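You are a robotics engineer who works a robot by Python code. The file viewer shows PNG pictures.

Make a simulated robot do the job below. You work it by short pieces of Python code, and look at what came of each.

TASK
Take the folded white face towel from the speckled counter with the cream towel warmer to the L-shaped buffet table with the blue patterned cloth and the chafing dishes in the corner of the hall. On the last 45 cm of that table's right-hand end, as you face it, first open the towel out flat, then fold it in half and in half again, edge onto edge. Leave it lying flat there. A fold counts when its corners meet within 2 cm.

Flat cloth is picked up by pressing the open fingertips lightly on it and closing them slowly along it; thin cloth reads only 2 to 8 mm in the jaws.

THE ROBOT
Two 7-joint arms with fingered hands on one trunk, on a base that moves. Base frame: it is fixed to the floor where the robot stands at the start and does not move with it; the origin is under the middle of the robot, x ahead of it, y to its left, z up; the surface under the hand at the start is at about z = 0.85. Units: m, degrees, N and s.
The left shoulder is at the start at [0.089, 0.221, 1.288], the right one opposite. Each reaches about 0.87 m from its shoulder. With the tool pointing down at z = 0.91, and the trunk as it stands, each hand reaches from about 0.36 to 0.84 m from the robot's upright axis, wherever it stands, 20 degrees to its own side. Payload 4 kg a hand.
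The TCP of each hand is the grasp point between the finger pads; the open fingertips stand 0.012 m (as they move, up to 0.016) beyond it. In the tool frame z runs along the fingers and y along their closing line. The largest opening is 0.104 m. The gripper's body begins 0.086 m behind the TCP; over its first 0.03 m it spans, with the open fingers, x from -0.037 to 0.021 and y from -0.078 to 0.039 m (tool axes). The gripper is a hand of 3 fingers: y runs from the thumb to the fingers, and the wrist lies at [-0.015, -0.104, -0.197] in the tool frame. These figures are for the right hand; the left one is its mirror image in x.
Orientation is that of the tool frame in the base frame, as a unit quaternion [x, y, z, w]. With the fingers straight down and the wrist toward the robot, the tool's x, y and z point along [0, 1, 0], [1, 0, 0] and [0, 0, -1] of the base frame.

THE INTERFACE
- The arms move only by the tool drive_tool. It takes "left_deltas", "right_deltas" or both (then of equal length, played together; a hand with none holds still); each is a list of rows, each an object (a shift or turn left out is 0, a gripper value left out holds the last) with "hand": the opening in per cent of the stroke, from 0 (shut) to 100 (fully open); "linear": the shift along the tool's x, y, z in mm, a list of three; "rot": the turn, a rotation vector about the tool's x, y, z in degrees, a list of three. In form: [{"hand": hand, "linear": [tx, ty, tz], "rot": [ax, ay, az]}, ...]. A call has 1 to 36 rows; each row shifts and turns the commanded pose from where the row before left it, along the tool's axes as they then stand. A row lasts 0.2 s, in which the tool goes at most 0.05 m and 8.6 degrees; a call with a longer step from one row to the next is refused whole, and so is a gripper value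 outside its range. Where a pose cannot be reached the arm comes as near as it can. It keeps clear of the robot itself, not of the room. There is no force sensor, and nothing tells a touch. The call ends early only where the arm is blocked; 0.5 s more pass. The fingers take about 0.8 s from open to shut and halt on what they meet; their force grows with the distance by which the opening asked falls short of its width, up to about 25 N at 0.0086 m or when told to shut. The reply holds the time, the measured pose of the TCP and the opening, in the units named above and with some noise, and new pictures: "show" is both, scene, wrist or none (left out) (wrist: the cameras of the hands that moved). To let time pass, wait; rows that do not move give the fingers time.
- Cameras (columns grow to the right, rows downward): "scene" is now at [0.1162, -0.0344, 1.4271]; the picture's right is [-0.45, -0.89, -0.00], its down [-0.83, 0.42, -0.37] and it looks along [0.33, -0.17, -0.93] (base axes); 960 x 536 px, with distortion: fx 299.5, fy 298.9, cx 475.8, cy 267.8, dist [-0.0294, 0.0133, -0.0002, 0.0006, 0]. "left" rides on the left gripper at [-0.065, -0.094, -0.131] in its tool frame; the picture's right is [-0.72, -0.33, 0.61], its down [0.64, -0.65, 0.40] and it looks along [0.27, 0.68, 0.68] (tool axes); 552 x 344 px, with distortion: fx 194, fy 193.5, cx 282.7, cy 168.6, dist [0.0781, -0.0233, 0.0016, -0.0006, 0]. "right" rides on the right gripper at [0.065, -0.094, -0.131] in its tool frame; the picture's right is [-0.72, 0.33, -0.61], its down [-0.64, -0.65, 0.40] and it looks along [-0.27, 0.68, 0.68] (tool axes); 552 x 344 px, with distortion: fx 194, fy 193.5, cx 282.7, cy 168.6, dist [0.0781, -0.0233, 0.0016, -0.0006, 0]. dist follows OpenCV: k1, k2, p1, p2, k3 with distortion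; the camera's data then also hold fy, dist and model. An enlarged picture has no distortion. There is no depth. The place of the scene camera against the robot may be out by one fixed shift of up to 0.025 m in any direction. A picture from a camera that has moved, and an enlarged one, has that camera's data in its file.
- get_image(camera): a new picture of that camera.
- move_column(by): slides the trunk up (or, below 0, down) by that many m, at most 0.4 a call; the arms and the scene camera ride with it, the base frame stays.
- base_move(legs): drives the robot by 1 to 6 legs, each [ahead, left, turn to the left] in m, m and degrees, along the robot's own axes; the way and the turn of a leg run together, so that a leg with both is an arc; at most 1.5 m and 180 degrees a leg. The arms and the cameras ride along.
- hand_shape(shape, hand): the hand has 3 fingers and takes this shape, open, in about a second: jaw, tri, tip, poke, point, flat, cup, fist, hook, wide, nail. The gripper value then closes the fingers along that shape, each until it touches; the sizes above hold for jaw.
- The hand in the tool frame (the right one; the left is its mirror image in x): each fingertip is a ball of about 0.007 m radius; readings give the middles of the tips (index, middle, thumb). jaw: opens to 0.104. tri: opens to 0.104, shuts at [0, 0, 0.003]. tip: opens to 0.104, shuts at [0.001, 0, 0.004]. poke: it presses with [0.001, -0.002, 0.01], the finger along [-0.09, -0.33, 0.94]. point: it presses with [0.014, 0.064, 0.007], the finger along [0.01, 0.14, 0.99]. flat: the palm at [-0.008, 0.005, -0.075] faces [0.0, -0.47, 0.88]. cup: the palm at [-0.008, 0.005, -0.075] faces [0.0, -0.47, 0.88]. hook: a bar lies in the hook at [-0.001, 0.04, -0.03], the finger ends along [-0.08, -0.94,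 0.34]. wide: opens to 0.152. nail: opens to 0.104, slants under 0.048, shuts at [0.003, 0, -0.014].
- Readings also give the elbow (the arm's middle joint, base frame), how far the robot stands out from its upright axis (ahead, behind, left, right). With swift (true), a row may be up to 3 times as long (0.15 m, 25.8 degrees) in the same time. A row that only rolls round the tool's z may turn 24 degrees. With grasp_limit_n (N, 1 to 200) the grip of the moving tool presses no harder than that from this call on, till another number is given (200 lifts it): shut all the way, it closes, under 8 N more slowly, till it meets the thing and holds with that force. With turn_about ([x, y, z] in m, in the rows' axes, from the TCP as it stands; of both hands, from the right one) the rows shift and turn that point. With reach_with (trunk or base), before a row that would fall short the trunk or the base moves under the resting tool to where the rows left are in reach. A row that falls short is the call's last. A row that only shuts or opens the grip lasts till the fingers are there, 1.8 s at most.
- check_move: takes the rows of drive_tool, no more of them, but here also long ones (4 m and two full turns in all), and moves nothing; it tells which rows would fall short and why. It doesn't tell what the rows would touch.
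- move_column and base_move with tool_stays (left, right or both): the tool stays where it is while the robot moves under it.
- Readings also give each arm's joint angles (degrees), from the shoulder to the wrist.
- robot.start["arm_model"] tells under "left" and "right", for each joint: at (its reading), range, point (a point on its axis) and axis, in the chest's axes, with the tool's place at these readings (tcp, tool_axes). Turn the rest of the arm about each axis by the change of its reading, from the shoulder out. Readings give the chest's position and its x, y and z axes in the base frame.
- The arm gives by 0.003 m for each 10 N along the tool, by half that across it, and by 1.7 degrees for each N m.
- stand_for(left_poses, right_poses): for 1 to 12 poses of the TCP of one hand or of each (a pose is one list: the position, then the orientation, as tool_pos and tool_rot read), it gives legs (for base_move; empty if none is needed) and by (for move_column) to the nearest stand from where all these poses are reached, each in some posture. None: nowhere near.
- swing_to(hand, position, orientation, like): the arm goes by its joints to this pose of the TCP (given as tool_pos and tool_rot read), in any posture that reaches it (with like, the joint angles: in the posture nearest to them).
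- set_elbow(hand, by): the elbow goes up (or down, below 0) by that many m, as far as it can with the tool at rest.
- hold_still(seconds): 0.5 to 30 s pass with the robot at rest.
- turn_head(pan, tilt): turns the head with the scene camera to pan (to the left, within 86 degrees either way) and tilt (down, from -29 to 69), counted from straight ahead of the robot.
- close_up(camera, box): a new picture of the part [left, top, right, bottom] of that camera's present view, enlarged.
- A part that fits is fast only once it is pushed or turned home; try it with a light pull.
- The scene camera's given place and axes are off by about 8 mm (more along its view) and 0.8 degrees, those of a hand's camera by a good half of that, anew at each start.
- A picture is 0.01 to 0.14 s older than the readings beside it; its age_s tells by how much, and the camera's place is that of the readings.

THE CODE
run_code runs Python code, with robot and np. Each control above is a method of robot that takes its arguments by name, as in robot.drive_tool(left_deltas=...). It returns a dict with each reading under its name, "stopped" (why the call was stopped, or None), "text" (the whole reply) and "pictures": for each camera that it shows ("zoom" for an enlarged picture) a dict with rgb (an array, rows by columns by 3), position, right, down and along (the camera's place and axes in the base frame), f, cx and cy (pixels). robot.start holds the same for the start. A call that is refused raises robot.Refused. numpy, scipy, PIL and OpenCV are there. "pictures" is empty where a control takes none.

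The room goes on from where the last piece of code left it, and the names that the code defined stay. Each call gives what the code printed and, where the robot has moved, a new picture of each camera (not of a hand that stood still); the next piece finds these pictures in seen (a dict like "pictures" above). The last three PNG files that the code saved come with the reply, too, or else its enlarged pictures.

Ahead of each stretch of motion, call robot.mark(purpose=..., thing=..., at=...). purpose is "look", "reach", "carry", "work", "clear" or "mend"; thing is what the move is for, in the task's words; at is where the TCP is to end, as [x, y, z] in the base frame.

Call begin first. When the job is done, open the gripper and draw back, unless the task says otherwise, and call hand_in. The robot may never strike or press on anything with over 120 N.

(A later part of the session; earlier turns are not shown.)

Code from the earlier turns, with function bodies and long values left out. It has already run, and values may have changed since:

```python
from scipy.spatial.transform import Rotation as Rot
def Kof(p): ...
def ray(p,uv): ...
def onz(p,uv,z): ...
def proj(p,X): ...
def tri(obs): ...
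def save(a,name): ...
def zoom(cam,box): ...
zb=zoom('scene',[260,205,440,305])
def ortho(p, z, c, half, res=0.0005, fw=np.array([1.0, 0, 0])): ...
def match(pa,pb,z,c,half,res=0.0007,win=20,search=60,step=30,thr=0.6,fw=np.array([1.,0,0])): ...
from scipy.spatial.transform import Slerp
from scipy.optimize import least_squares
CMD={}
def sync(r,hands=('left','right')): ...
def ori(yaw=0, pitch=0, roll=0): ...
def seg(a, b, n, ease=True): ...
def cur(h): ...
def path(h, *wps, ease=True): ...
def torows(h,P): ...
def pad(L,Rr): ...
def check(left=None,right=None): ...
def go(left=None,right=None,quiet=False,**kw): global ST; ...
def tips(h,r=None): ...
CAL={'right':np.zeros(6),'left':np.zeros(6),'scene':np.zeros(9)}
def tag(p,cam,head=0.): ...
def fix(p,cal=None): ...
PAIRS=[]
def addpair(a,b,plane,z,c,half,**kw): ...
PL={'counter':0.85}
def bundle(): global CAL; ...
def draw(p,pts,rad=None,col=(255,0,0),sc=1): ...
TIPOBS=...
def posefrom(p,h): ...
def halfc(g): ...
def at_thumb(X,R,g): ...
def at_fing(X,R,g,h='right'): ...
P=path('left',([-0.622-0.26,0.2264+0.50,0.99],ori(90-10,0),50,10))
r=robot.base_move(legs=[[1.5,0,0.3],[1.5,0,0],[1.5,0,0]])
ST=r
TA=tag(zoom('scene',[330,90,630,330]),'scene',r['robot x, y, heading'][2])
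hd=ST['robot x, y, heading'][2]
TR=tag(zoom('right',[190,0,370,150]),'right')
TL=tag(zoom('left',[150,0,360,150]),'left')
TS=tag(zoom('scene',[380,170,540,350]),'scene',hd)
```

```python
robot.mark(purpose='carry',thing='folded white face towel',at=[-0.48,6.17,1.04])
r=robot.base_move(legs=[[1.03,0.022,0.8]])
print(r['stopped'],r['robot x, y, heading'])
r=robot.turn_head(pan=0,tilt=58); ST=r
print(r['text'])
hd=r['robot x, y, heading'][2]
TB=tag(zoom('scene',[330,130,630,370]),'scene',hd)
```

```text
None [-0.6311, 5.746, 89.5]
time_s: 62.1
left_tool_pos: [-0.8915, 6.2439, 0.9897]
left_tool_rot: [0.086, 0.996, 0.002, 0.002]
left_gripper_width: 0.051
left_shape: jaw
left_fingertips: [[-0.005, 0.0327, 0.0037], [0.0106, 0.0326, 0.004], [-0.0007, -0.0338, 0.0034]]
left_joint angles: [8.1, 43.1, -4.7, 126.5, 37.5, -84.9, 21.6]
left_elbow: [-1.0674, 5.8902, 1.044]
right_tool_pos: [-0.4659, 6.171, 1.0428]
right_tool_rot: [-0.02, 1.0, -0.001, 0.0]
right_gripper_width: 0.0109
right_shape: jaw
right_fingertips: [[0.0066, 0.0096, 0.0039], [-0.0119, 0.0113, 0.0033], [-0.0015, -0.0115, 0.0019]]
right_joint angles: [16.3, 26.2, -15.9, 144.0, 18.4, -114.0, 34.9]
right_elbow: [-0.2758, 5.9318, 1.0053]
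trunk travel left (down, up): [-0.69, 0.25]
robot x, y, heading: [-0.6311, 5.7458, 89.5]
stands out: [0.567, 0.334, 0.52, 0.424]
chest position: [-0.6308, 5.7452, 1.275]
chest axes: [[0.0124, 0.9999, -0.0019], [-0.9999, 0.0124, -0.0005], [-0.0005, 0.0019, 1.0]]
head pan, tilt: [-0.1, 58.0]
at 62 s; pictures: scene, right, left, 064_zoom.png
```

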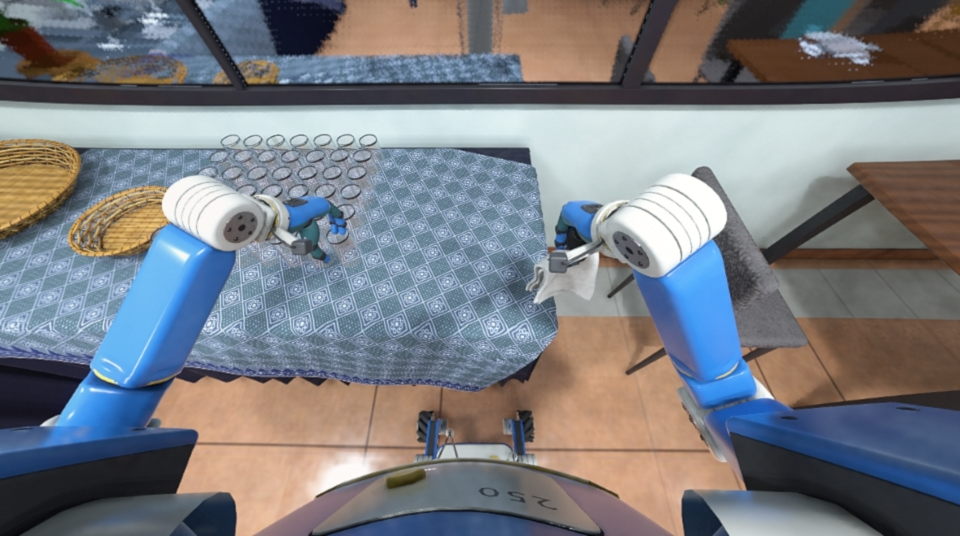

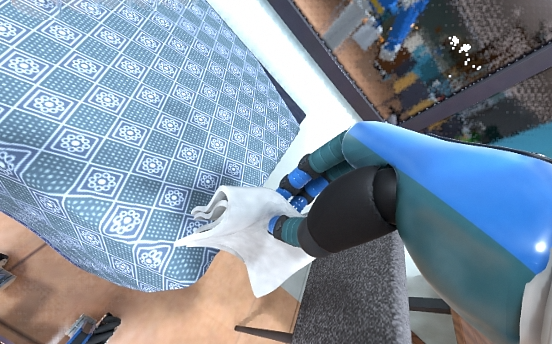

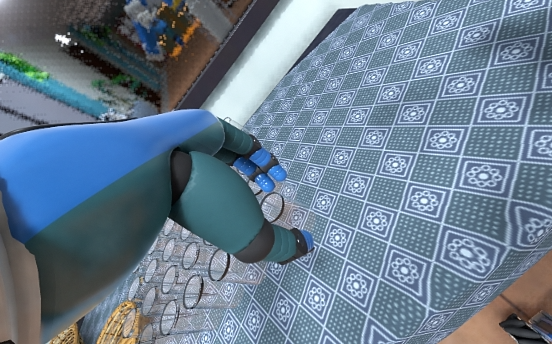

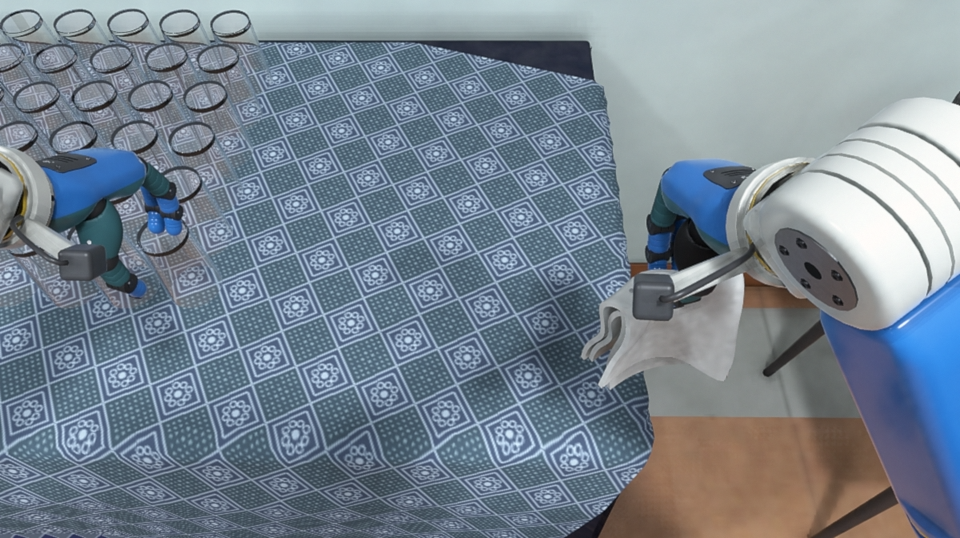

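```python
FW=np.array([0,1.,0])
R3=tag(zoom('right',[0,0,300,250]),'right'); L3=tag(zoom('left',[280,30,552,340]),'left')
R3f=tag(ST['pictures'].get('right',seen['right']),'right'); L3f=tag(seen['left'],'left')
PL['table']=0.755
for a_,b_ in[(R3,L3),(R3,TB),(L3,TB),(R3f,L3f)]:
    addpair(a_,b_,'table',0.755,[-0.65,6.38],(0.19,0.2),step=25,search=35,fw=FW,win=24)
bundle()
save(np.hstack([ortho(fix(p),PL['table'],[-0.67,6.42],(0.36,0.3),0.0012,FW)['im'] for p in (L3f,TB,R3f)]),'a.png')
```

```text
341 [0.0039 0.0014 0.    ]
351 [-0.0115  0.0023  0.    ]
342 [-0.0155  0.0008  0.    ]
349 [0.0048 0.0012 0.    ]
{'right': array([-5.6 ,  0.54,  4.99,  0.4 , -0.52, -0.02]), 'left': array([ 1.86,  9.19,  7.37, -0.35,  0.37,  0.06]), 'scene': array([-2.54, -3.3 , -8.15,  0.07,  0.59,  0.07, 15.71,  4.24, -9.57])} {'counter': np.float64(0.8485315558440282), 'table': np.float64(0.754772833029951)} sd [1.2 0.9 2.4 0.1 0.  0.  1.4 1.6 2.1 0.1 0.1 0.1 2.4 2.5 4.2 0.1 0.1 0.  1.9 2.  5.6 2.2 2.1]
[0.66, 0.77, 0.99, 0.91, 0.75, 1.08, 0.86, 0.92, 1.04, 0.27, 0.73, 0.45, 0.19, 3.23, 3.93, 2.79, 3.23]
at 62 s; pictures: a.png
```

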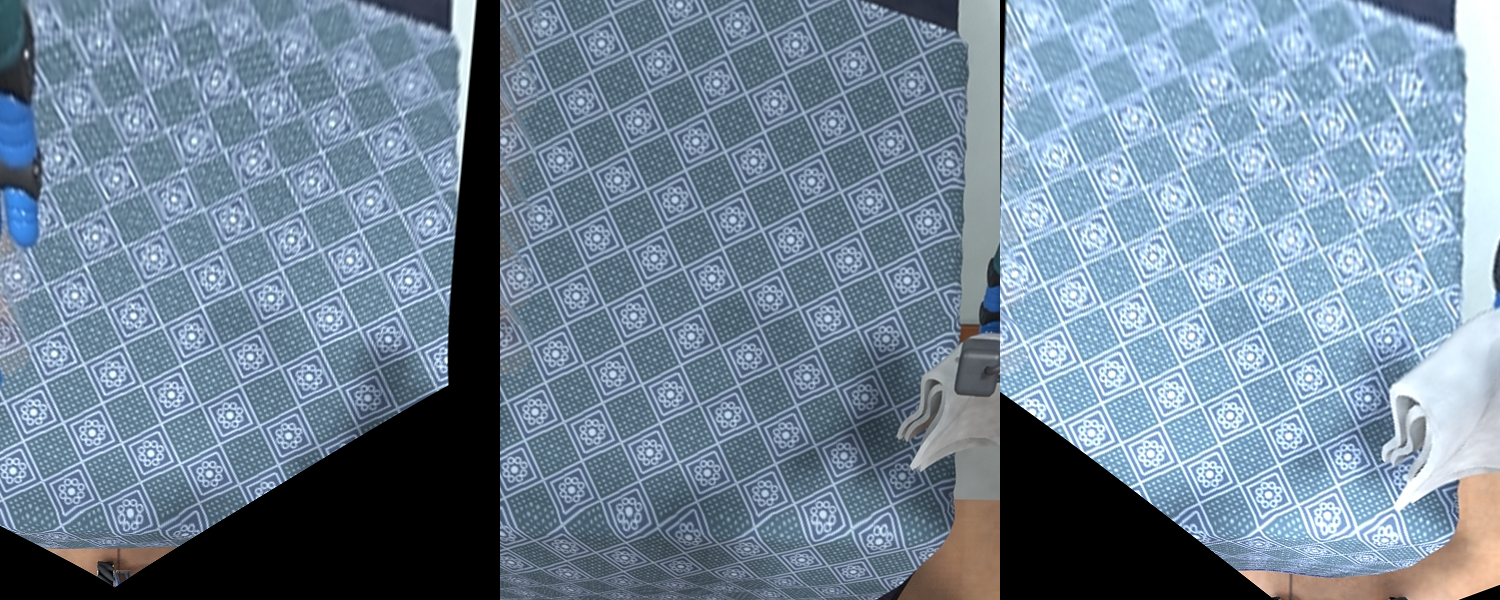

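```python
GR={}
def gkey(p): return (p['cam'],)+tuple(np.round(p['position'],4))
def fix(p,cal=None,gr=None):
    cal=cal or CAL; gr=GR if gr is None else gr; c=cal[p['cam']].copy()
    c[:6]+=gr.get(gkey(p),np.zeros(6))
    A=np.stack([p['right'],p['down'],p['along']],1)
    U,_,Vt=np.linalg.svd(A);A=U@Vt
    B=A@Rot.from_rotvec(np.radians(c[3:6])).as_matrix()
    pos=p['position']+A@c[:3]*1e-3
    if len(c)>6: pos=pos+Rot.from_euler('z',p.get('head',0)*ROTSHIFT,degrees=True).apply(c[6:9]*1e-3)
    q=dict(p);q.update(position=pos,right=B[:,0],down=B[:,1],along=B[:,2]);return q
def bundle(gs=(0.7,0.08),verbose=True,pairs=None,planes=None):
    global CAL,GR
    PP=PAIRS if pairs is None else pairs
    names=sorted({q[2] for q in PP});keys=sorted({gkey(p) for q in PP for p in q[:2]})
    def unpack(x): return {'right':x[:6],'left':x[6:12],'scene':x[12:21]},dict(zip(names,x[21:21+len(names)])),dict(zip(keys,x[21+len(names):].reshape(-1,6)))
    sig=np.array([3,3,4,.3,.3,.3]*2+[5,5,8,.5,.5,.5,12,12,12]);gsig=np.tile([gs[0]]*3+[gs[1]]*3,len(keys))
    sub=[(a,b,n,ua[::max(1,len(ua)//40)],ub[::max(1,len(ua)//40)]) for a,b,n,ua,ub in PP]
    def f(x,parts=False):
        cal,pl,gr=unpack(x);res=[]
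        for a,b,n,ua,ub in sub:
            d=(onz(fix(a,cal,gr),ua,pl[n]*1e-3)-onz(fix(b,cal,gr),ub,pl[n]*1e-3))[:,:2]*1e3
            res.append(d.ravel()/(1 if parts else 0.3*max(1,np.sqrt(len(ua)/12))))
        for p,X,uv,sg in TIPOBS:
            q=fix(p,cal,gr);res.append((proj(q,X)[0]-uv)*((X-q['position'])@q['along'])/q['f']*1e3/(1 if parts else sg))
        if parts: return res
        return np.concatenate(res+[x[:21]/sig,x[21+len(names):]/gsig])
    x0=np.concatenate([CAL['right'],CAL['left'],CAL['scene'],[PL[n]*1e3 for n in names]]+[GR.get(k,np.zeros(6)) for k in keys])
    o=least_squares(f,x0,loss='soft_l1',f_scale=2.0)
    CAL,pl,gr=unpack(o.x);GR.update(gr)
    for n in names: PL[n]=float(pl[n]*1e-3)
    sd=np.sqrt(np.diag(np.linalg.inv(o.jac.T@o.jac)))
    print('cost',round(o.cost,1),{k:v.round(2) for k,v in CAL.items()},PL,'sd',sd[21:21+len(names)].round(1))
    if verbose:
        print([round(float(np.sqrt(np.mean(v**2))),2) for v in f(o.x,True)])
        for k in keys: print(k[0],np.array(k[1:]),gr[k].round(2))
for ROTSHIFT in(1,0):
    bundle()
```

```text
cost 273.7 {'right': array([-3.86, -5.58,  0.87, -0.  ,  0.01, -0.11]), 'left': array([-0.44,  4.77,  4.12, -0.17,  0.19,  0.17]), 'scene': array([ 5.62,  2.92, -3.98, -0.13, -0.36,  0.28, 18.94, -2.37,  9.54])} {'counter': 0.854245680755303, 'table': 0.7608390299984222} sd [2.1 2.4]
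[0.54, 0.11, 1.15, 0.45, 0.44, 0.23, 0.24, 0.63, 0.66, 0.24, 0.77, 0.15, 0.4, 0.8, 0.21, 1.15, 1.96]
left [-0.8433  6.1402  1.1209] [-0.07  0.16  0.21  0.01  0.03  0.05]
left [ 0.5379 -0.0629  1.3298] [ 0.05  0.04 -0.09 -0.02 -0.02 -0.03]
right [-0.5268  6.0751  1.1735] [-0.41 -0.78 -0.47 -0.02 -0.03 -0.04]
right [ 0.3741 -0.0658  1.067 ] [ 1.05  1.6   0.11 -0.02  0.06  0.03]
right [ 0.3925 -0.3388  1.2346] [-0.7  -0.66  0.37  0.04 -0.02  0.  ]
scene [-0.629   5.8828  1.4405] [ 1.53  0.15  0.12  0.02  0.08 -0.02]
scene [ 0.1162 -0.0344  1.4271] [ 0.67  0.51  0.27 -0.06  0.02  0.  ]
scene [ 0.1317 -0.0235  1.4349] [-1.92 -0.3  -0.45 -0.01 -0.04  0.03]
cost 262.5 {'right': array([-3.01, -4.55,  1.2 , -0.04,  0.05, -0.03]), 'left': array([-0.46,  3.62,  4.22, -0.14,  0.21,  0.25]), 'scene': array([ 6.42, -7.06,  5.33, -0.09, -0.35,  0.38,  6.52,  4.14, 13.96])} {'counter': 0.8532364775443677, 'table': 0.7588524021357962} sd [2.1 2.5]
[0.54, 0.11, 1.15, 0.45, 0.44, 0.23, 0.23, 0.63, 0.66, 0.24, 0.77, 0.15, 0.41, 0.86, 0.15, 1.11, 0.83]
left [-0.8433  6.1402  1.1209] [ 0.01  0.11  0.24 -0.    0.02  0.05]
left [ 0.5379 -0.0629  1.3298] [-0.03  0.06 -0.13 -0.01 -0.01 -0.03]
right [-0.5268  6.0751  1.1735] [ 0.34 -0.04 -0.48 -0.01 -0.02 -0.03]
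right [ 0.3741 -0.0658  1.067 ] [ 0.24  0.67  0.29 -0.03  0.05  0.03]
right [ 0.3925 -0.3388  1.2346] [-0.83 -0.9   0.21  0.03 -0.03  0.  ]
scene [-0.629   5.8828  1.4405] [ 0.02  0.12  0.31  0.01 -0.02 -0.01]
scene [ 0.1162 -0.0344  1.4271] [ 0.34  0.15 -0.11 -0.02  0.    0.  ]
scene [ 0.1317 -0.0235  1.4349] [-0.18 -0.15 -0.15 -0.02  0.02  0.02]
at 62 s; pictures: none, as the robot has not moved
```

```python
ROTSHIFT=0
for h,p in(('right',R3),('left',L3)):
    pp,RR=posefrom(p,h); print(pp,ST[h+'_tool_pos'],(RR*Rot.from_quat(ST[h+'_tool_rot']).inv()).as_rotvec(degrees=True))
    CMD[h]=[(pp+np.array(ST[h+'_tool_pos']))/2,Rot.from_quat(ST[h+'_tool_rot'])]
ZT=0.757
def spline(h,keys,n):
    # keys: list of (t in rows, pos, rot, hand); smooth path through them from the current pose
    from scipy.interpolate import PchipInterpolator
    a=cur(h);ts=[0]+[k[0] for k in keys]
    ps=np.array([a[0]]+[k[1] for k in keys]);gs=[a[2]]+[k[3] for k in keys]
    sl=Slerp(ts,Rot.concatenate([a[1]]+[k[2] for k in keys]));f=PchipInterpolator(ts,ps)
    return [(f(t),sl(t),float(np.interp(t,ts,gs))) for t in range(1,n+1)]
P1=spline('right',[(12,[-0.45,6.27,ZT+0.15],ori(180,0),0)],12)
P=spline('right',[(12,[-0.45,6.27,ZT+0.15],ori(180,0),0),(16,[-0.49,6.27,ZT+0.11],ori(180,-3),0),(21,[-0.56,6.27,ZT+0.07],ori(180,-10),0),(27,[-0.62,6.27,ZT+0.03],ori(180,-17),0)],27)
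r=check(right=P)
```

```text
[-0.4658  6.1714  1.0423] [-0.4659, 6.171, 1.0428] [ 0.0215  0.0704 -0.0056]
[-0.8906  6.2446  0.9902] [-0.8915, 6.2439, 0.9897] [ 0.0862 -0.0408  0.0306]
every row is in reach
right fingertips at the last pose, as now bent (base frame): [[-0.629, 6.262, 0.78], [-0.63, 6.28, 0.781], [-0.608, 6.271, 0.789]]
at 62 s; pictures: scene
```

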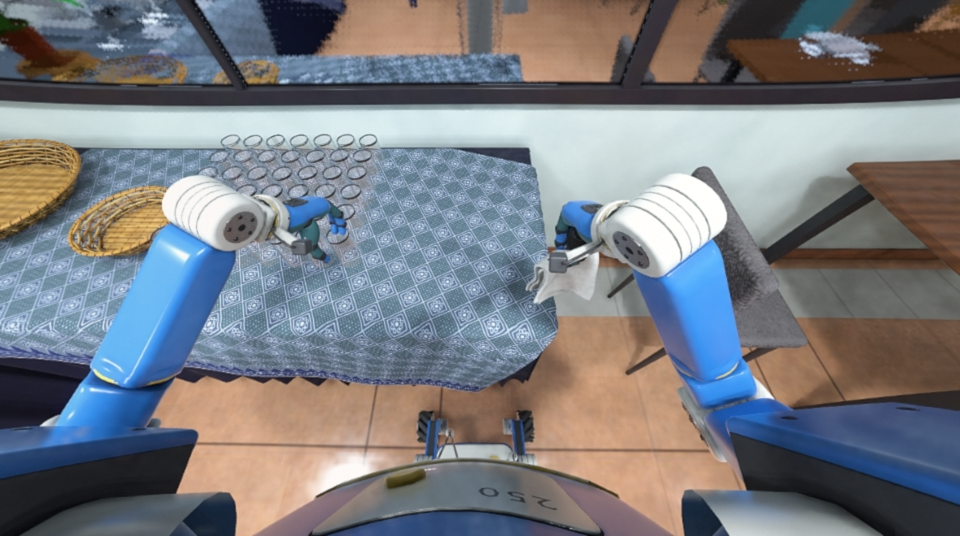

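```python
robot.mark(purpose='carry',thing='folded white face towel',at=[-0.62,6.27,ZT+0.02])
r=go(right=P1)
def zs(X,w=70,h=None,cam='scene'):
    p=robot.get_image(camera=cam)['pictures'][cam];tag(p,cam)
    u=proj(fix(p),X)[0];h=h or w*(0.56 if cam=='scene' else 0.623)
    W,H=(960,536) if cam=='scene' else (552,344)
    u=np.clip(u,[w,h],[W-w,H-h])
    return tag(zoom(cam,[u[0]-w,u[1]-h,u[0]+w,u[1]+h]),cam)
A1=zs([-0.45,6.25,ZT+0.09],80); A2=zs([-0.45,6.25,ZT+0.09],130,cam='right'); A3=zs([-0.45,6.25,ZT+0.09],70,cam='left')
R4=tag(robot.get_image(camera='right')['pictures']['right'],'right')
```

```text
right pos [-0.449, 6.2681, 0.9067] err mm [ 1.  -1.9 -0.3] deg [0.2 0.2 0.2] w 0.0109 tips [[0.0066, 0.0096, 0.0039], [-0.0119, 0.0113, 0.0033], [-0.0004, -0.0115, 0.0014]]
at 66 s; pictures: scene, right, 072_zoom.png, 074_zoom.png, 076_zoom.png
```

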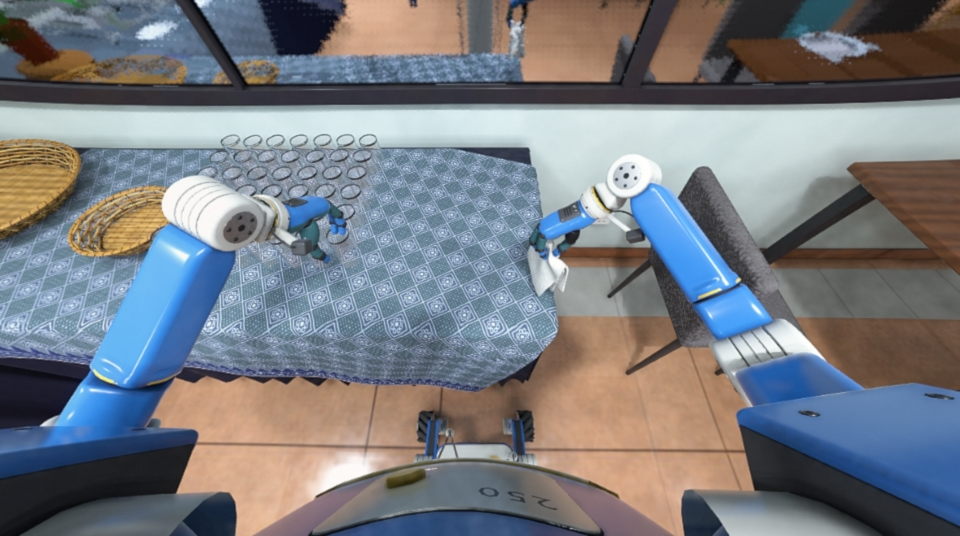

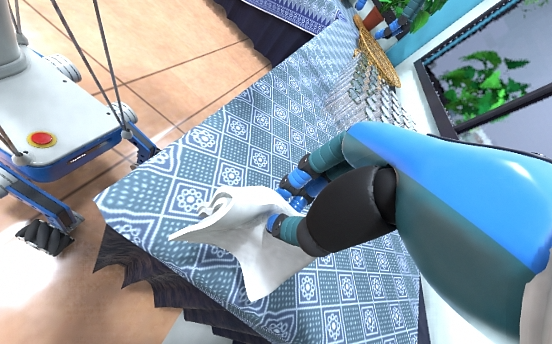

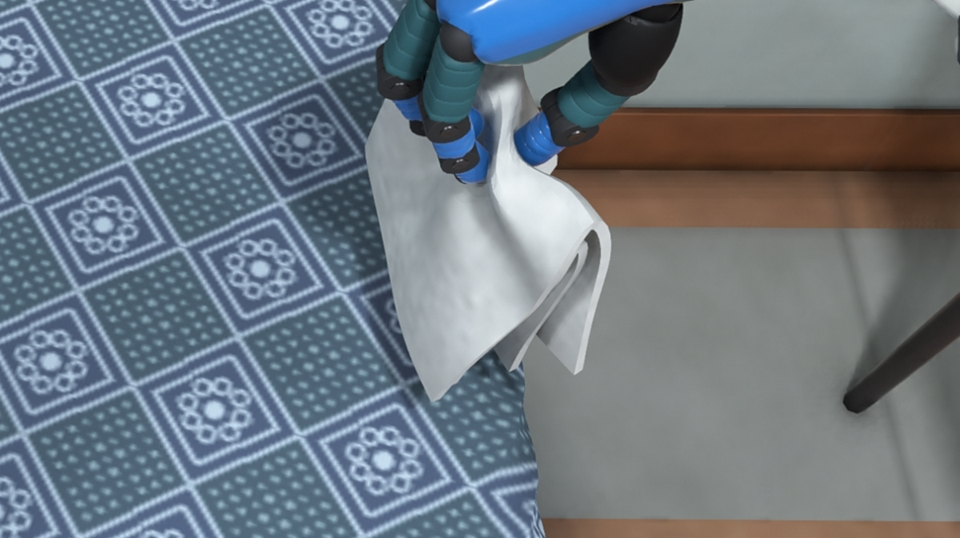

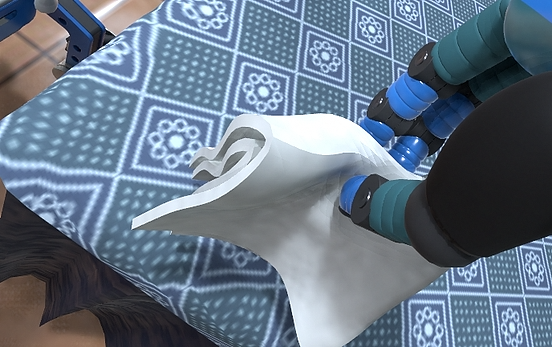

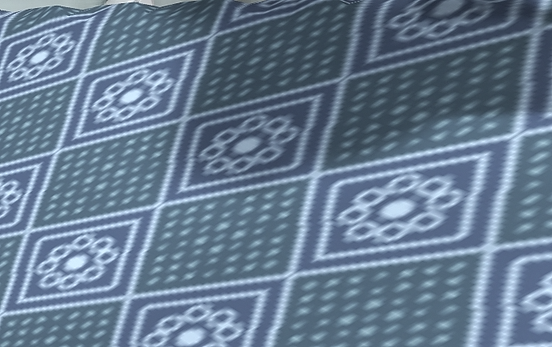

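```python
print('L1',tri([(fix(A1),[437,400]),(fix(A2),[194,160])]))
print('L4',tri([(fix(A1),[578,374]),(fix(A2),[133,226])]))
for a_,b_ in[(R4,TB),(R4,L3),(R4,R3)]:
    addpair(a_,b_,'table',0.757,[-0.62,6.33],(0.14,0.18),step=20,search=25,fw=FW,win=24)
bundle()
```

```text
L1 (array([-0.4597,  6.2225,  0.7885]), [np.float64(0.00011676817868336635), np.float64(0.00011676817868404836)])
L4 (array([-0.4087,  6.2171,  0.8191]), [np.float64(0.0009871748937930437), np.float64(0.0009871748937909713)])
142 [-0.003   0.0015  0.    ]
113 [-0.0021  0.0011  0.    ]
137 [-0.0033  0.0013  0.    ]
cost 275.0 {'right': array([-2.29, -3.69,  4.52, -0.09,  0.08, -0.04]), 'left': array([ 1.14,  2.1 ,  6.68, -0.11,  0.23,  0.26]), 'scene': array([ 7.44, -8.12,  5.48, -0.1 , -0.32,  0.41,  7.36,  4.5 , 12.02])} {'counter': 0.8502603617268374, 'table': 0.7561549102391769} sd [1.4 1.5]
[0.54, 0.11, 1.15, 0.45, 0.44, 0.23, 0.23, 0.63, 0.66, 0.22, 0.77, 0.14, 0.44, 0.15, 0.14, 0.16, 1.11, 0.26, 0.58, 0.78]
left [-0.8433  6.1402  1.1209] [ 0.17  0.04  0.28 -0.    0.03  0.05]
left [ 0.5379 -0.0629  1.3298] [-0.11  0.07 -0.12 -0.   -0.01 -0.03]
right [-0.5268  6.0751  1.1735] [ 0.64  0.14 -1.02 -0.03 -0.01 -0.03]
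right [-0.355   6.204   1.0379] [ 0.12  0.06  0.6  -0.01  0.03 -0.03]
right [ 0.3741 -0.0658  1.067 ] [-0.14  0.39  0.34 -0.01  0.04  0.05]
right [ 0.3925 -0.3388  1.2346] [-0.77 -0.88  0.06  0.04 -0.04  0.01]
scene [-0.629   5.8828  1.4405] [ 0.03  0.06  0.24  0.02 -0.   -0.02]
scene [ 0.1162 -0.0344  1.4271] [ 0.33  0.06 -0.09 -0.01  0.    0.01]
scene [ 0.1317 -0.0235  1.4349] [-0.03 -0.13 -0.11 -0.02  0.02  0.02]
at 66 s; pictures: none, as the robot has not moved
```

```python
ZT=0.756
P=spline('right',[(3,[-0.468,6.27,ZT+0.118],ori(180,0),0),(8,[-0.53,6.27,ZT+0.088],ori(180,-5),0),(13,[-0.585,6.27,ZT+0.052],ori(180,-12),0),(18,[-0.622,6.27,ZT+0.022],ori(180,-17),0)],18)
r=go(right=P)
A1=zs([-0.58,6.27,ZT],70); A3=zs([-0.58,6.27,ZT],90,cam='left')
```

```text
right pos [-0.6234, 6.2687, 0.7791] err mm [-1.4 -1.3  1.1] deg [-0.1  0.1 -0.1] w 0.0104 tips [[0.0062, 0.0097, 0.0044], [-0.0114, 0.0115, 0.0026], [-0.0004, -0.0115, 0.0014]]
at 70 s; pictures: scene, right, 081_zoom.png, 083_zoom.png
```

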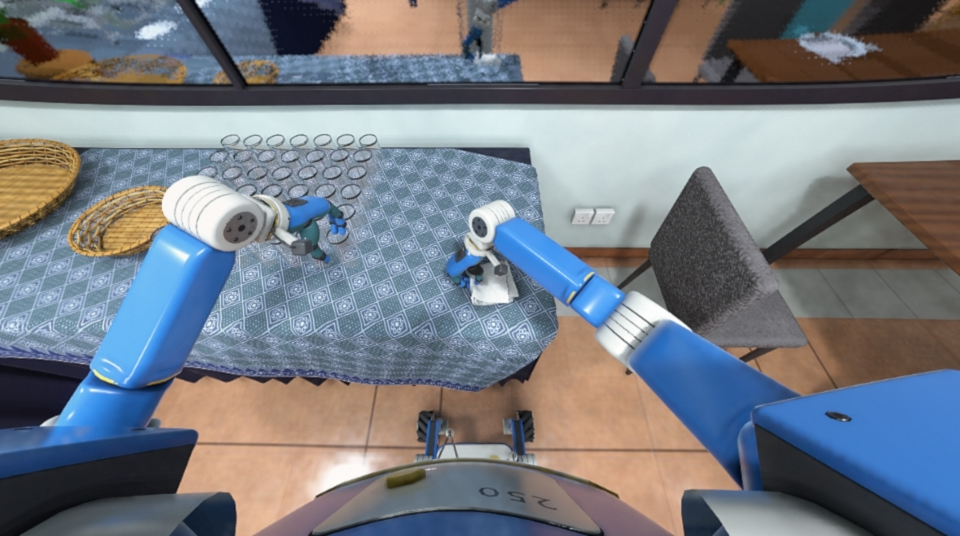

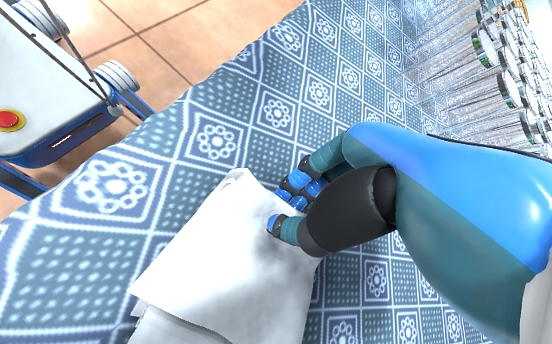

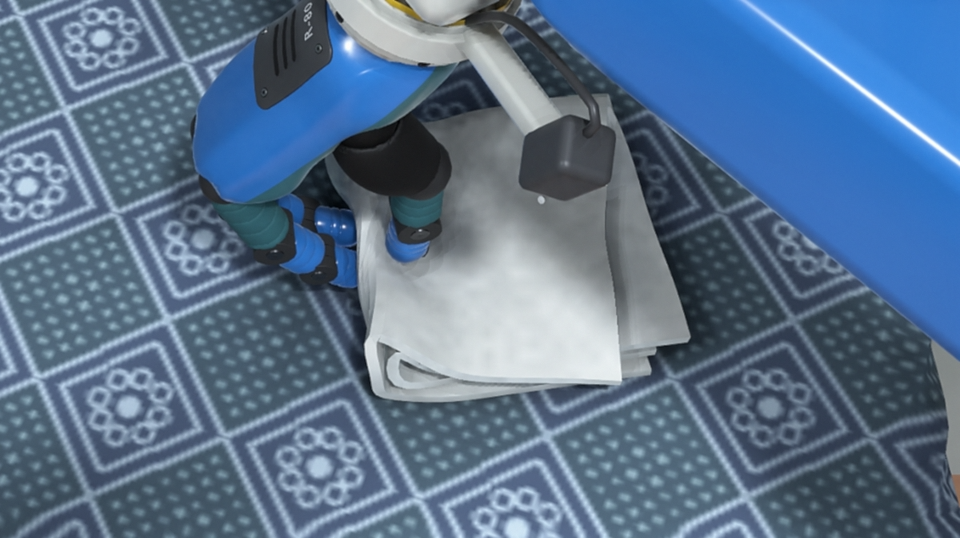

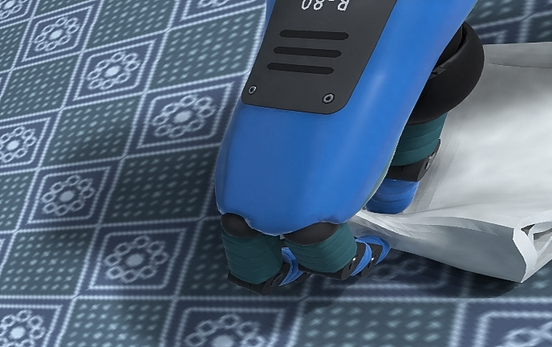

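```python
p,R,g=cur('right')
th=p+R.apply([0,-0.012,0.002])
PR=[]
for i,gg in enumerate([12,18,24,30]):
    PR.append((at_thumb(th+[0,0,0.001+0.0022*i],R,gg),R,gg))
def spline_from(a,keys,n):
    from scipy.interpolate import PchipInterpolator
    ts=[0]+[k[0] for k in keys]
    ps=np.array([a[0]]+[k[1] for k in keys]);gs=[a[2]]+[k[3] for k in keys]
    sl=Slerp(ts,Rot.concatenate([a[1]]+[k[2] for k in keys]));f=PchipInterpolator(ts,ps)
    return [(f(t),sl(t),float(np.interp(t,ts,gs))) for t in range(1,n+1)]
PR+=spline_from(PR[-1],[(3,PR[-1][0]+[-0.006,0,0.05],ori(178,-12),36),(9,[-0.48,6.26,0.90],ori(145,-4),36),(14,[-0.345,6.25,0.91],ori(110,0),36)],14)
PLf=[cur('left')]*6+spline('left',[(8,[-0.70,6.245,0.91],ori(35,-10),40),(15,[-0.52,6.24,ZT+0.08],ori(0,-20),32)],15)
r=check(left=PLf,right=PR)
print([q[0].round(4) for q in PR[:5]])
```

```text
every row is in reach
left fingertips at the last pose, as now bent (base frame): [[-0.49, 6.233, 0.822], [-0.49, 6.25, 0.822], [-0.552, 6.239, 0.846]]
right fingertips at the last pose, as now bent (base frame): [[-0.354, 6.256, 0.905], [-0.339, 6.264, 0.906], [-0.341, 6.238, 0.907]]
[array([-0.6239,  6.27  ,  0.7795]), array([-0.6269,  6.27  ,  0.7807]), array([-0.6299,  6.27  ,  0.782 ]), array([-0.6328,  6.27  ,  0.7833]), array([-0.6371,  6.27  ,  0.8015])]
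at 70 s; pictures: scene
```

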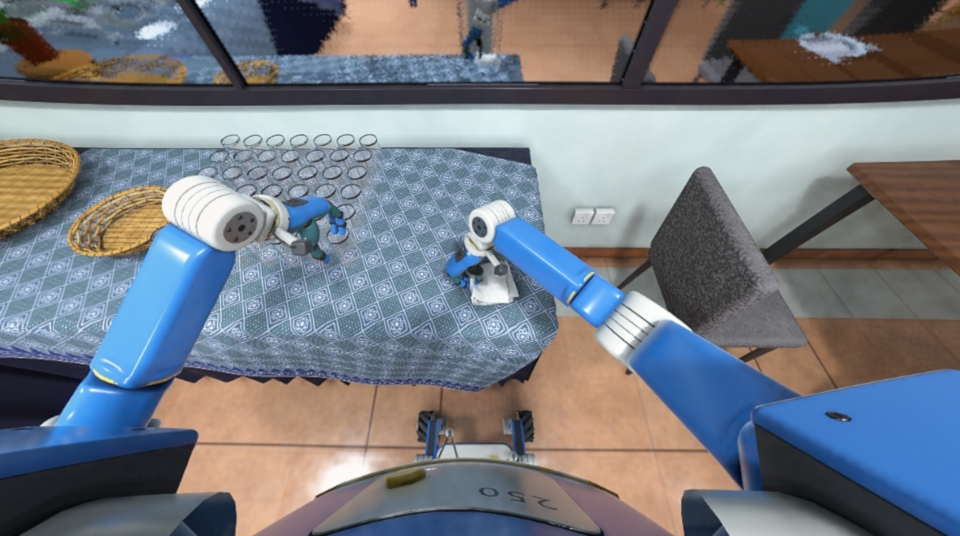

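```python
robot.mark(purpose='clear',thing='folded white face towel',at=PR[6][0].tolist())
r=go(right=PR[:7])
robot.mark(purpose='reach',thing='corner of the white face towel',at=[-0.505,6.24,ZT+0.015])
PR2=spline('right',[(6,[-0.47,6.26,0.89],ori(147,-4),36),(12,[-0.32,6.25,0.90],ori(112,0),36)],12)
PLf=spline('left',[(8,[-0.70,6.245,0.91],ori(35,-10),40),(15,[-0.52,6.24,ZT+0.08],ori(0,-20),32)],15)
r=go(left=PLf,right=PR2)
A1=zs([-0.56,6.27,ZT],60); A2=zs([-0.53,6.25,ZT],70,cam='right'); A3=zs([-0.53,6.25,ZT],110,cam='left')
L5=tag(robot.get_image(camera='left')['pictures']['left'],'left');R5=tag(robot.get_image(camera='right')['pictures']['right'],'right')
```

```text
right pos [-0.6397, 6.2692, 0.8331] err mm [-0.9 -0.8 -0.2] deg [ 0.1  0.1 -0.1] w 0.0367 tips [[0.0053, 0.0255, 0.0039], [-0.0108, 0.0251, 0.0042], [-0.0004, -0.0262, 0.0032]]
left pos [-0.5195, 6.2394, 0.8372] err mm [ 0.5 -0.6  1.2] deg [0.  0.  0.1] w 0.0344 tips [[-0.006, 0.0229, 0.0034], [0.0105, 0.0237, 0.0038], [-0.0006, -0.0251, 0.0029]]
right pos [-0.3192, 6.2494, 0.8992] err mm [ 0.8 -0.6 -0.8] deg [0.1 0.2 0.3] w 0.0368 tips [[0.0053, 0.0255, 0.0039], [-0.0108, 0.0251, 0.0042], [-0.0004, -0.0262, 0.0032]]
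at 77 s; pictures: scene, right, left, 090_zoom.png, 092_zoom.png, 094_zoom.png
```

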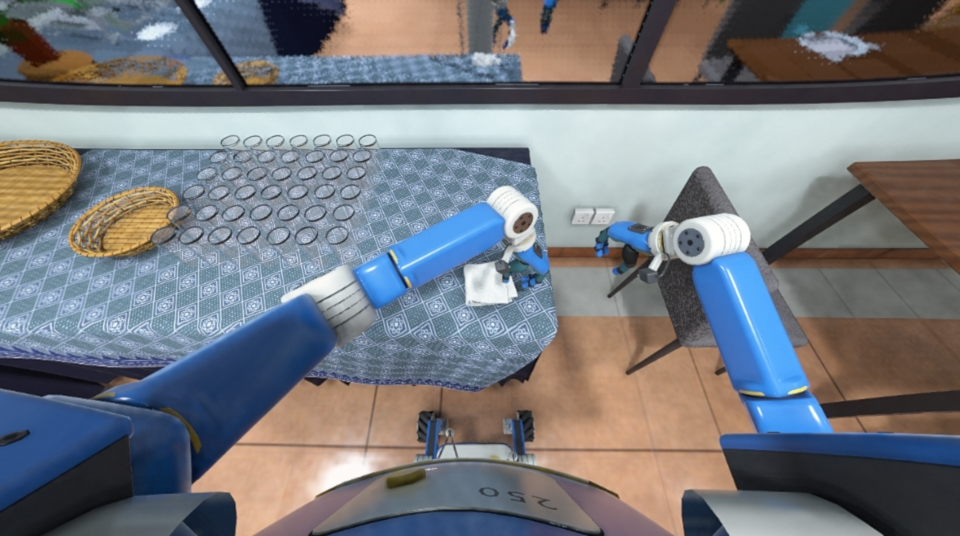

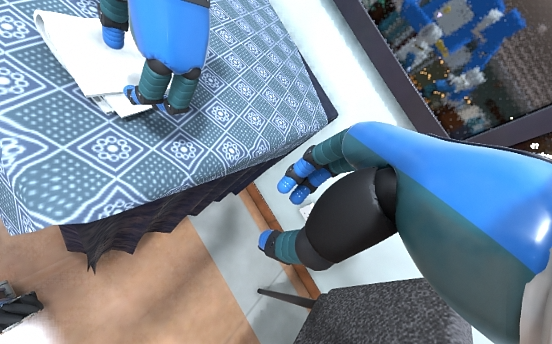

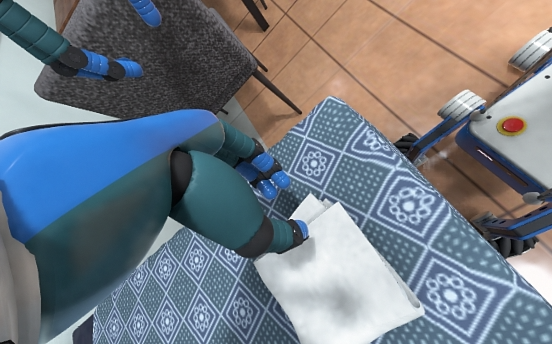

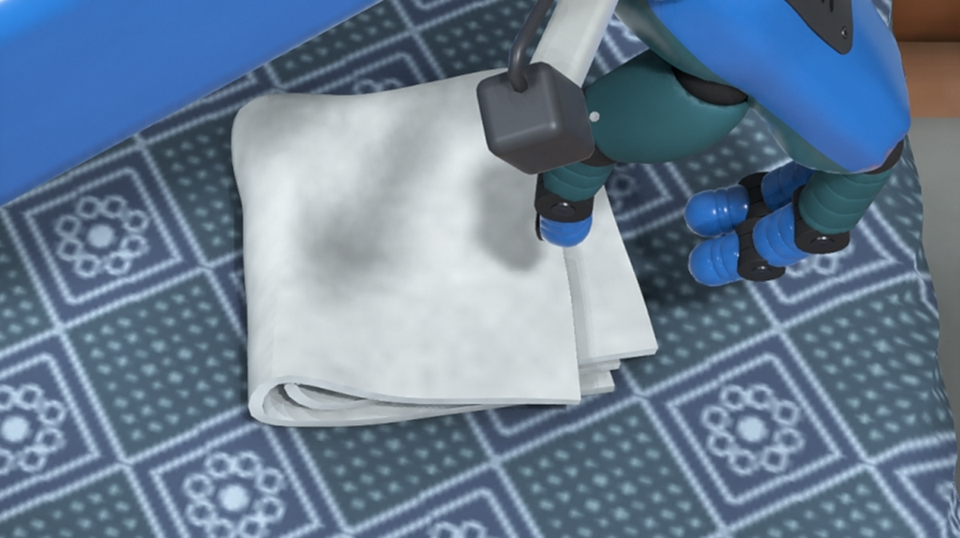

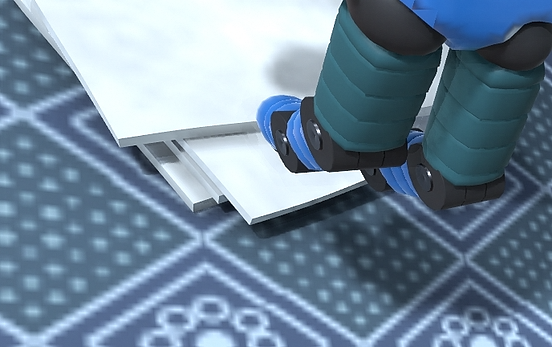

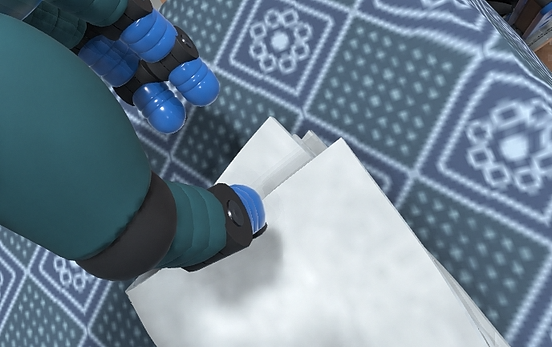

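```python
for a_,b_ in[(L5,TB),(R5,TB),(L5,R5),(A1,TB)]:
    addpair(a_,b_,'table',ZT,[-0.58,6.3],(0.12,0.15),step=18,search=20,fw=FW,win=22,thr=0.75)
T=tips('left')
save(draw(A3,T,0.007,sc=2),'a.png'); save(draw(A1,T,0.007),'b.png')
TIPOBS+=[(A3,T[0],np.array([200,86.]),1.2),(A3,T[1],np.array([166,112.]),1.2),(A1,T[0],np.array([713,261.]),1.5),(A1,T[1],np.array([709,213.]),1.5),(A1,T[2],np.array([565,222.]),1.5)]
bundle(verbose=False)
def t3(**kw): 
    X,res=tri([(fix(globals()[k]),v) for k,v in kw.items()]);return X,np.round(np.array(res)*1e3,1)
print('L4',t3(A1=[580,399],A2=[119,140],A3=[342,138]))
print('L3',t3(A1=[656,349],A2=[250,219],A3=[271,116]))
print('L2',t3(A1=[619,364],A2=[218,198]))
print('L1',t3(A1=[613,387],A2=[193,205],A3=[311,131]))
print(onz(fix(A1),[[635,272],[566,250]],ZT+0.014),onz(fix(A1),[[250,410],[245,105]],ZT+0.012))
```

```text
28 [-0.      0.0005  0.    ]
60 [0.0001 0.002  0.    ]
48 [-0.0001 -0.0002  0.    ]
51 [-0.0003  0.0002  0.    ]
cost 288.5 {'right': array([-2.98, -3.87,  5.46, -0.06,  0.05, -0.08]), 'left': array([ 1.76,  3.8 ,  8.27, -0.11,  0.26,  0.18]), 'scene': array([ 6.07, -8.52,  7.08, -0.12, -0.31,  0.38,  7.04,  3.52, 11.33])} {'counter': 0.849958634747999, 'table': 0.7545261176042615} sd [1.3 1.2]
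L4 (array([-0.5355,  6.2132,  0.7741]), array([0.5, 0.2, 0.6]))
L3 (array([-0.5088,  6.2335,  0.7676]), array([0.1, 0.1, 0.2]))
L2 (array([-0.5204,  6.2308,  0.763 ]), array([0.1, 0.1]))
L1 (array([-0.5227,  6.2252,  0.7574]), array([0.5, 0.2, 0.6]))
[[-0.5134  6.2605  0.77  ]
 [-0.5354  6.2692  0.77  ]] [[-0.6393  6.2147  0.768 ]
 [-0.6411  6.3292  0.768 ]]
at 77 s; pictures: a.png, b.png
```

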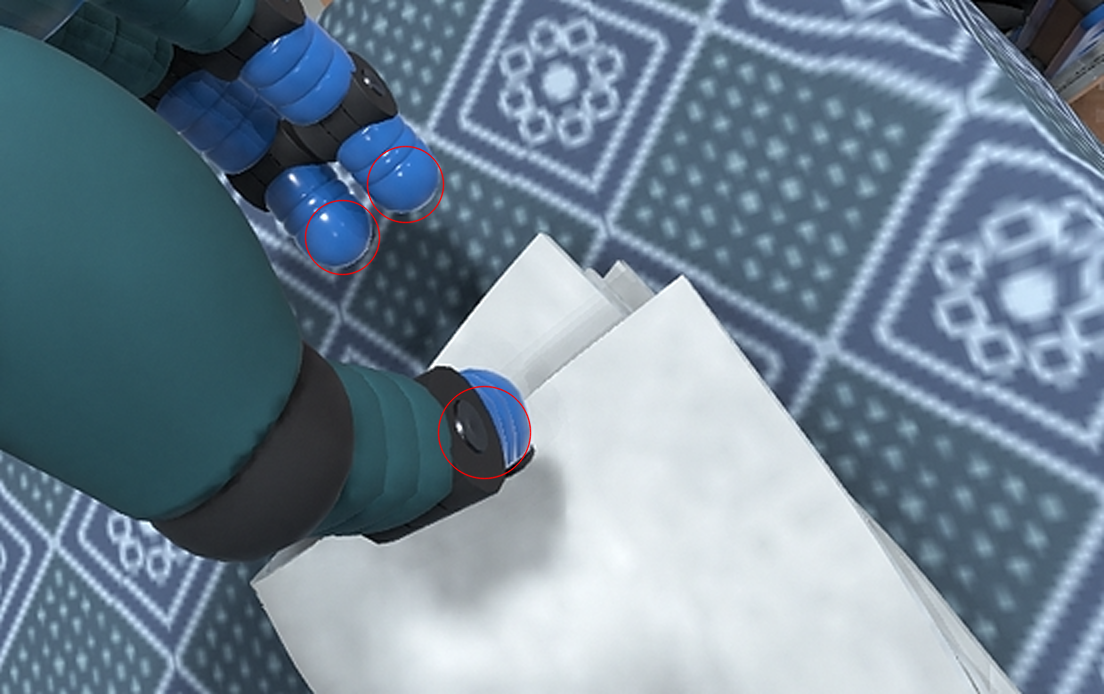

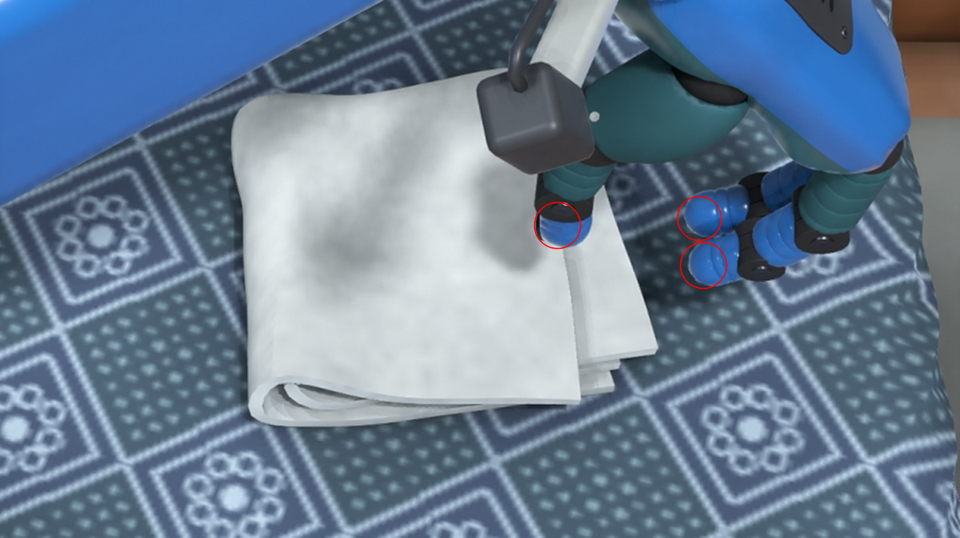

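```python
ZT=0.7545
pp,RR=posefrom(L5,'left');print(pp,CMD['left'][0])
for n,kw in dict(knuckle1=dict(A1=[761,268],A3=[184,40]),knuckle2=dict(A1=[820,238],A3=[141,6]),tip=dict(A1=[713,261],A3=[200,86]),thumbkn=dict(A1=[566,208],A3=[233,213])).items():
    X,e=t3(**kw);print(n,X,e,RR.inv().apply(X-pp))
print(tips('left'))
c=zs(tips('left')[0]+[0.015,0,0],30,cam='right')
```

```text
[-0.5188  6.2395  0.8383] [-0.52   6.24   0.836]
knuckle1 [-0.4862  6.2251  0.837 ] [0.3 0.3] [-0.0144  0.0311 -0.01  ]
knuckle2 [-0.4703  6.2284  0.8474] [1. 1.] [-0.0111  0.0425 -0.0251]
tip [-0.4981  6.2339  0.8252] [0.5 0.5] [-0.0056  0.024   0.0052]
thumbkn [-0.5457  6.2317  0.8635] [0.6 0.6] [-0.0077 -0.0338 -0.0146]
[[-0.4991  6.2334  0.8262]
 [-0.4985  6.2499  0.8255]
 [-0.5441  6.2388  0.8431]]
at 77 s; pictures: 099_zoom.png
```

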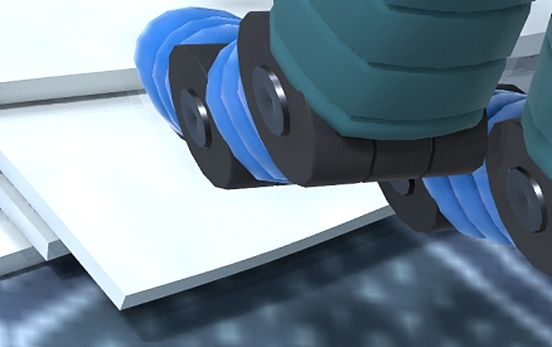

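```python
def meas(h):
    p=robot.get_image(camera=h)['pictures'][h]
    pp,RR=posefrom(p,h);return pp,RR
def resync(h):
    # shift my record of the commanded pose by the steady offset seen in free air
    pp,RR=meas(h); m=(pp+np.array(ST[h+'_tool_pos']))/2
    print(h,'offset',((m-CMD[h][0])*1e3).round(1)); CMD[h][0]=m
resync('left')
R=ori(8,-30)
p=at_fing([-0.495,6.251,ZT+0.0085],R,26,'left')
P=spline('left',[(4,p+[0.002,0,0.018],R,26),(7,p,R,26)],7)
r=go(left=P)
print(tips('left'),meas('left')[0])
A1=zs([-0.52,6.25,ZT+0.01],30); A2=zs([-0.52,6.25,ZT+0.01],45,cam='right'); A3=zs([-0.52,6.25,ZT+0.01],70,cam='left')
```

```text
left offset [ 0.8 -0.6  1.7]
left pos [-0.5097, 6.2454, 0.7768] err mm [ 0.5 -0.9  0.1] deg [-0.1  0.2 -0.2] w 0.0274 tips [[-0.006, 0.0217, 0.0043], [0.0114, 0.0212, 0.004], [-0.0002, -0.0214, 0.0032]]
[[-0.4924  6.2417  0.7622]
 [-0.4951  6.2589  0.7627]
 [-0.5296  6.2425  0.7848]] [-0.5091  6.2488  0.7762]
at 79 s; pictures: scene, left, 104_zoom.png, 106_zoom.png, 108_zoom.png
```

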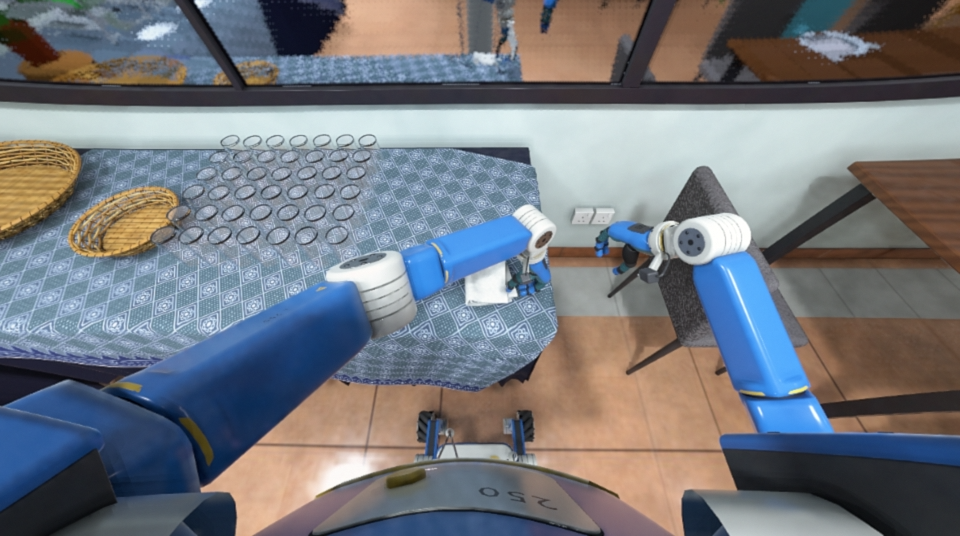

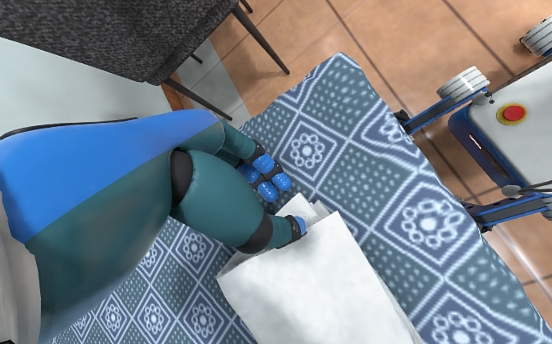

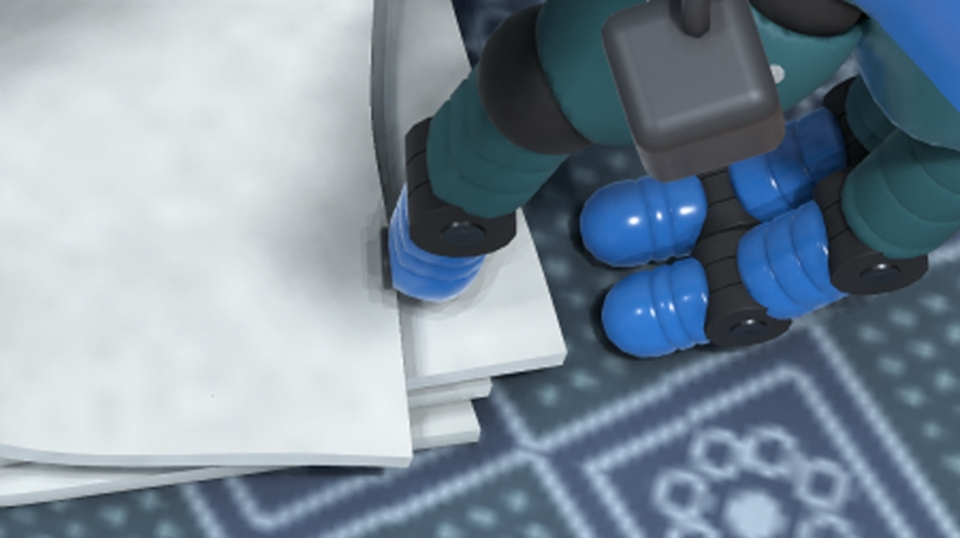

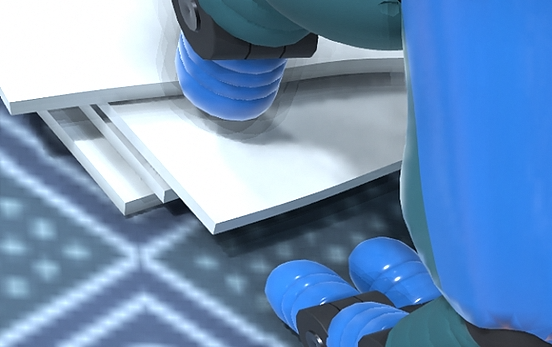

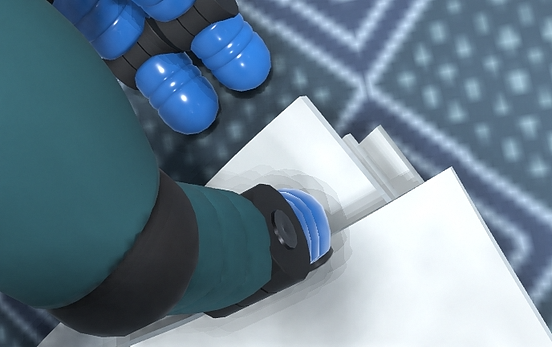

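```python
P=[]
for g,x,z in[(23,-0.4995,0.7622),(20,-0.5025,0.7622),(17,-0.505,0.765),(14,-0.5075,0.7685),(11,-0.5105,0.771),(8,-0.5135,0.7715)]:
    P.append((at_fing([x,6.253,z],R,g,'left'),R,g))
r=go(left=P,grasp_limit_n=8)
print(tips('left'))
A1=zs([-0.52,6.25,ZT+0.01],30); A2=zs([-0.52,6.25,ZT+0.01],45,cam='right'); A3=zs([-0.52,6.25,ZT+0.01],70,cam='left')
```

```text
left pos [-0.5206, 6.2499, 0.78] err mm [ 0.1  0.4 -0.5] deg [-0.1  0.1 -0.2] w 0.0127 tips [[-0.0058, 0.0099, 0.0019], [0.011, 0.0122, 0.0031], [-0.0013, -0.0059, 0.0013]]
[[-0.5123  6.2452  0.7734]
 [-0.5132  6.262   0.7712]
 [-0.5261  6.2478  0.7818]]
at 81 s; pictures: scene, left, 112_zoom.png, 114_zoom.png, 116_zoom.png
```

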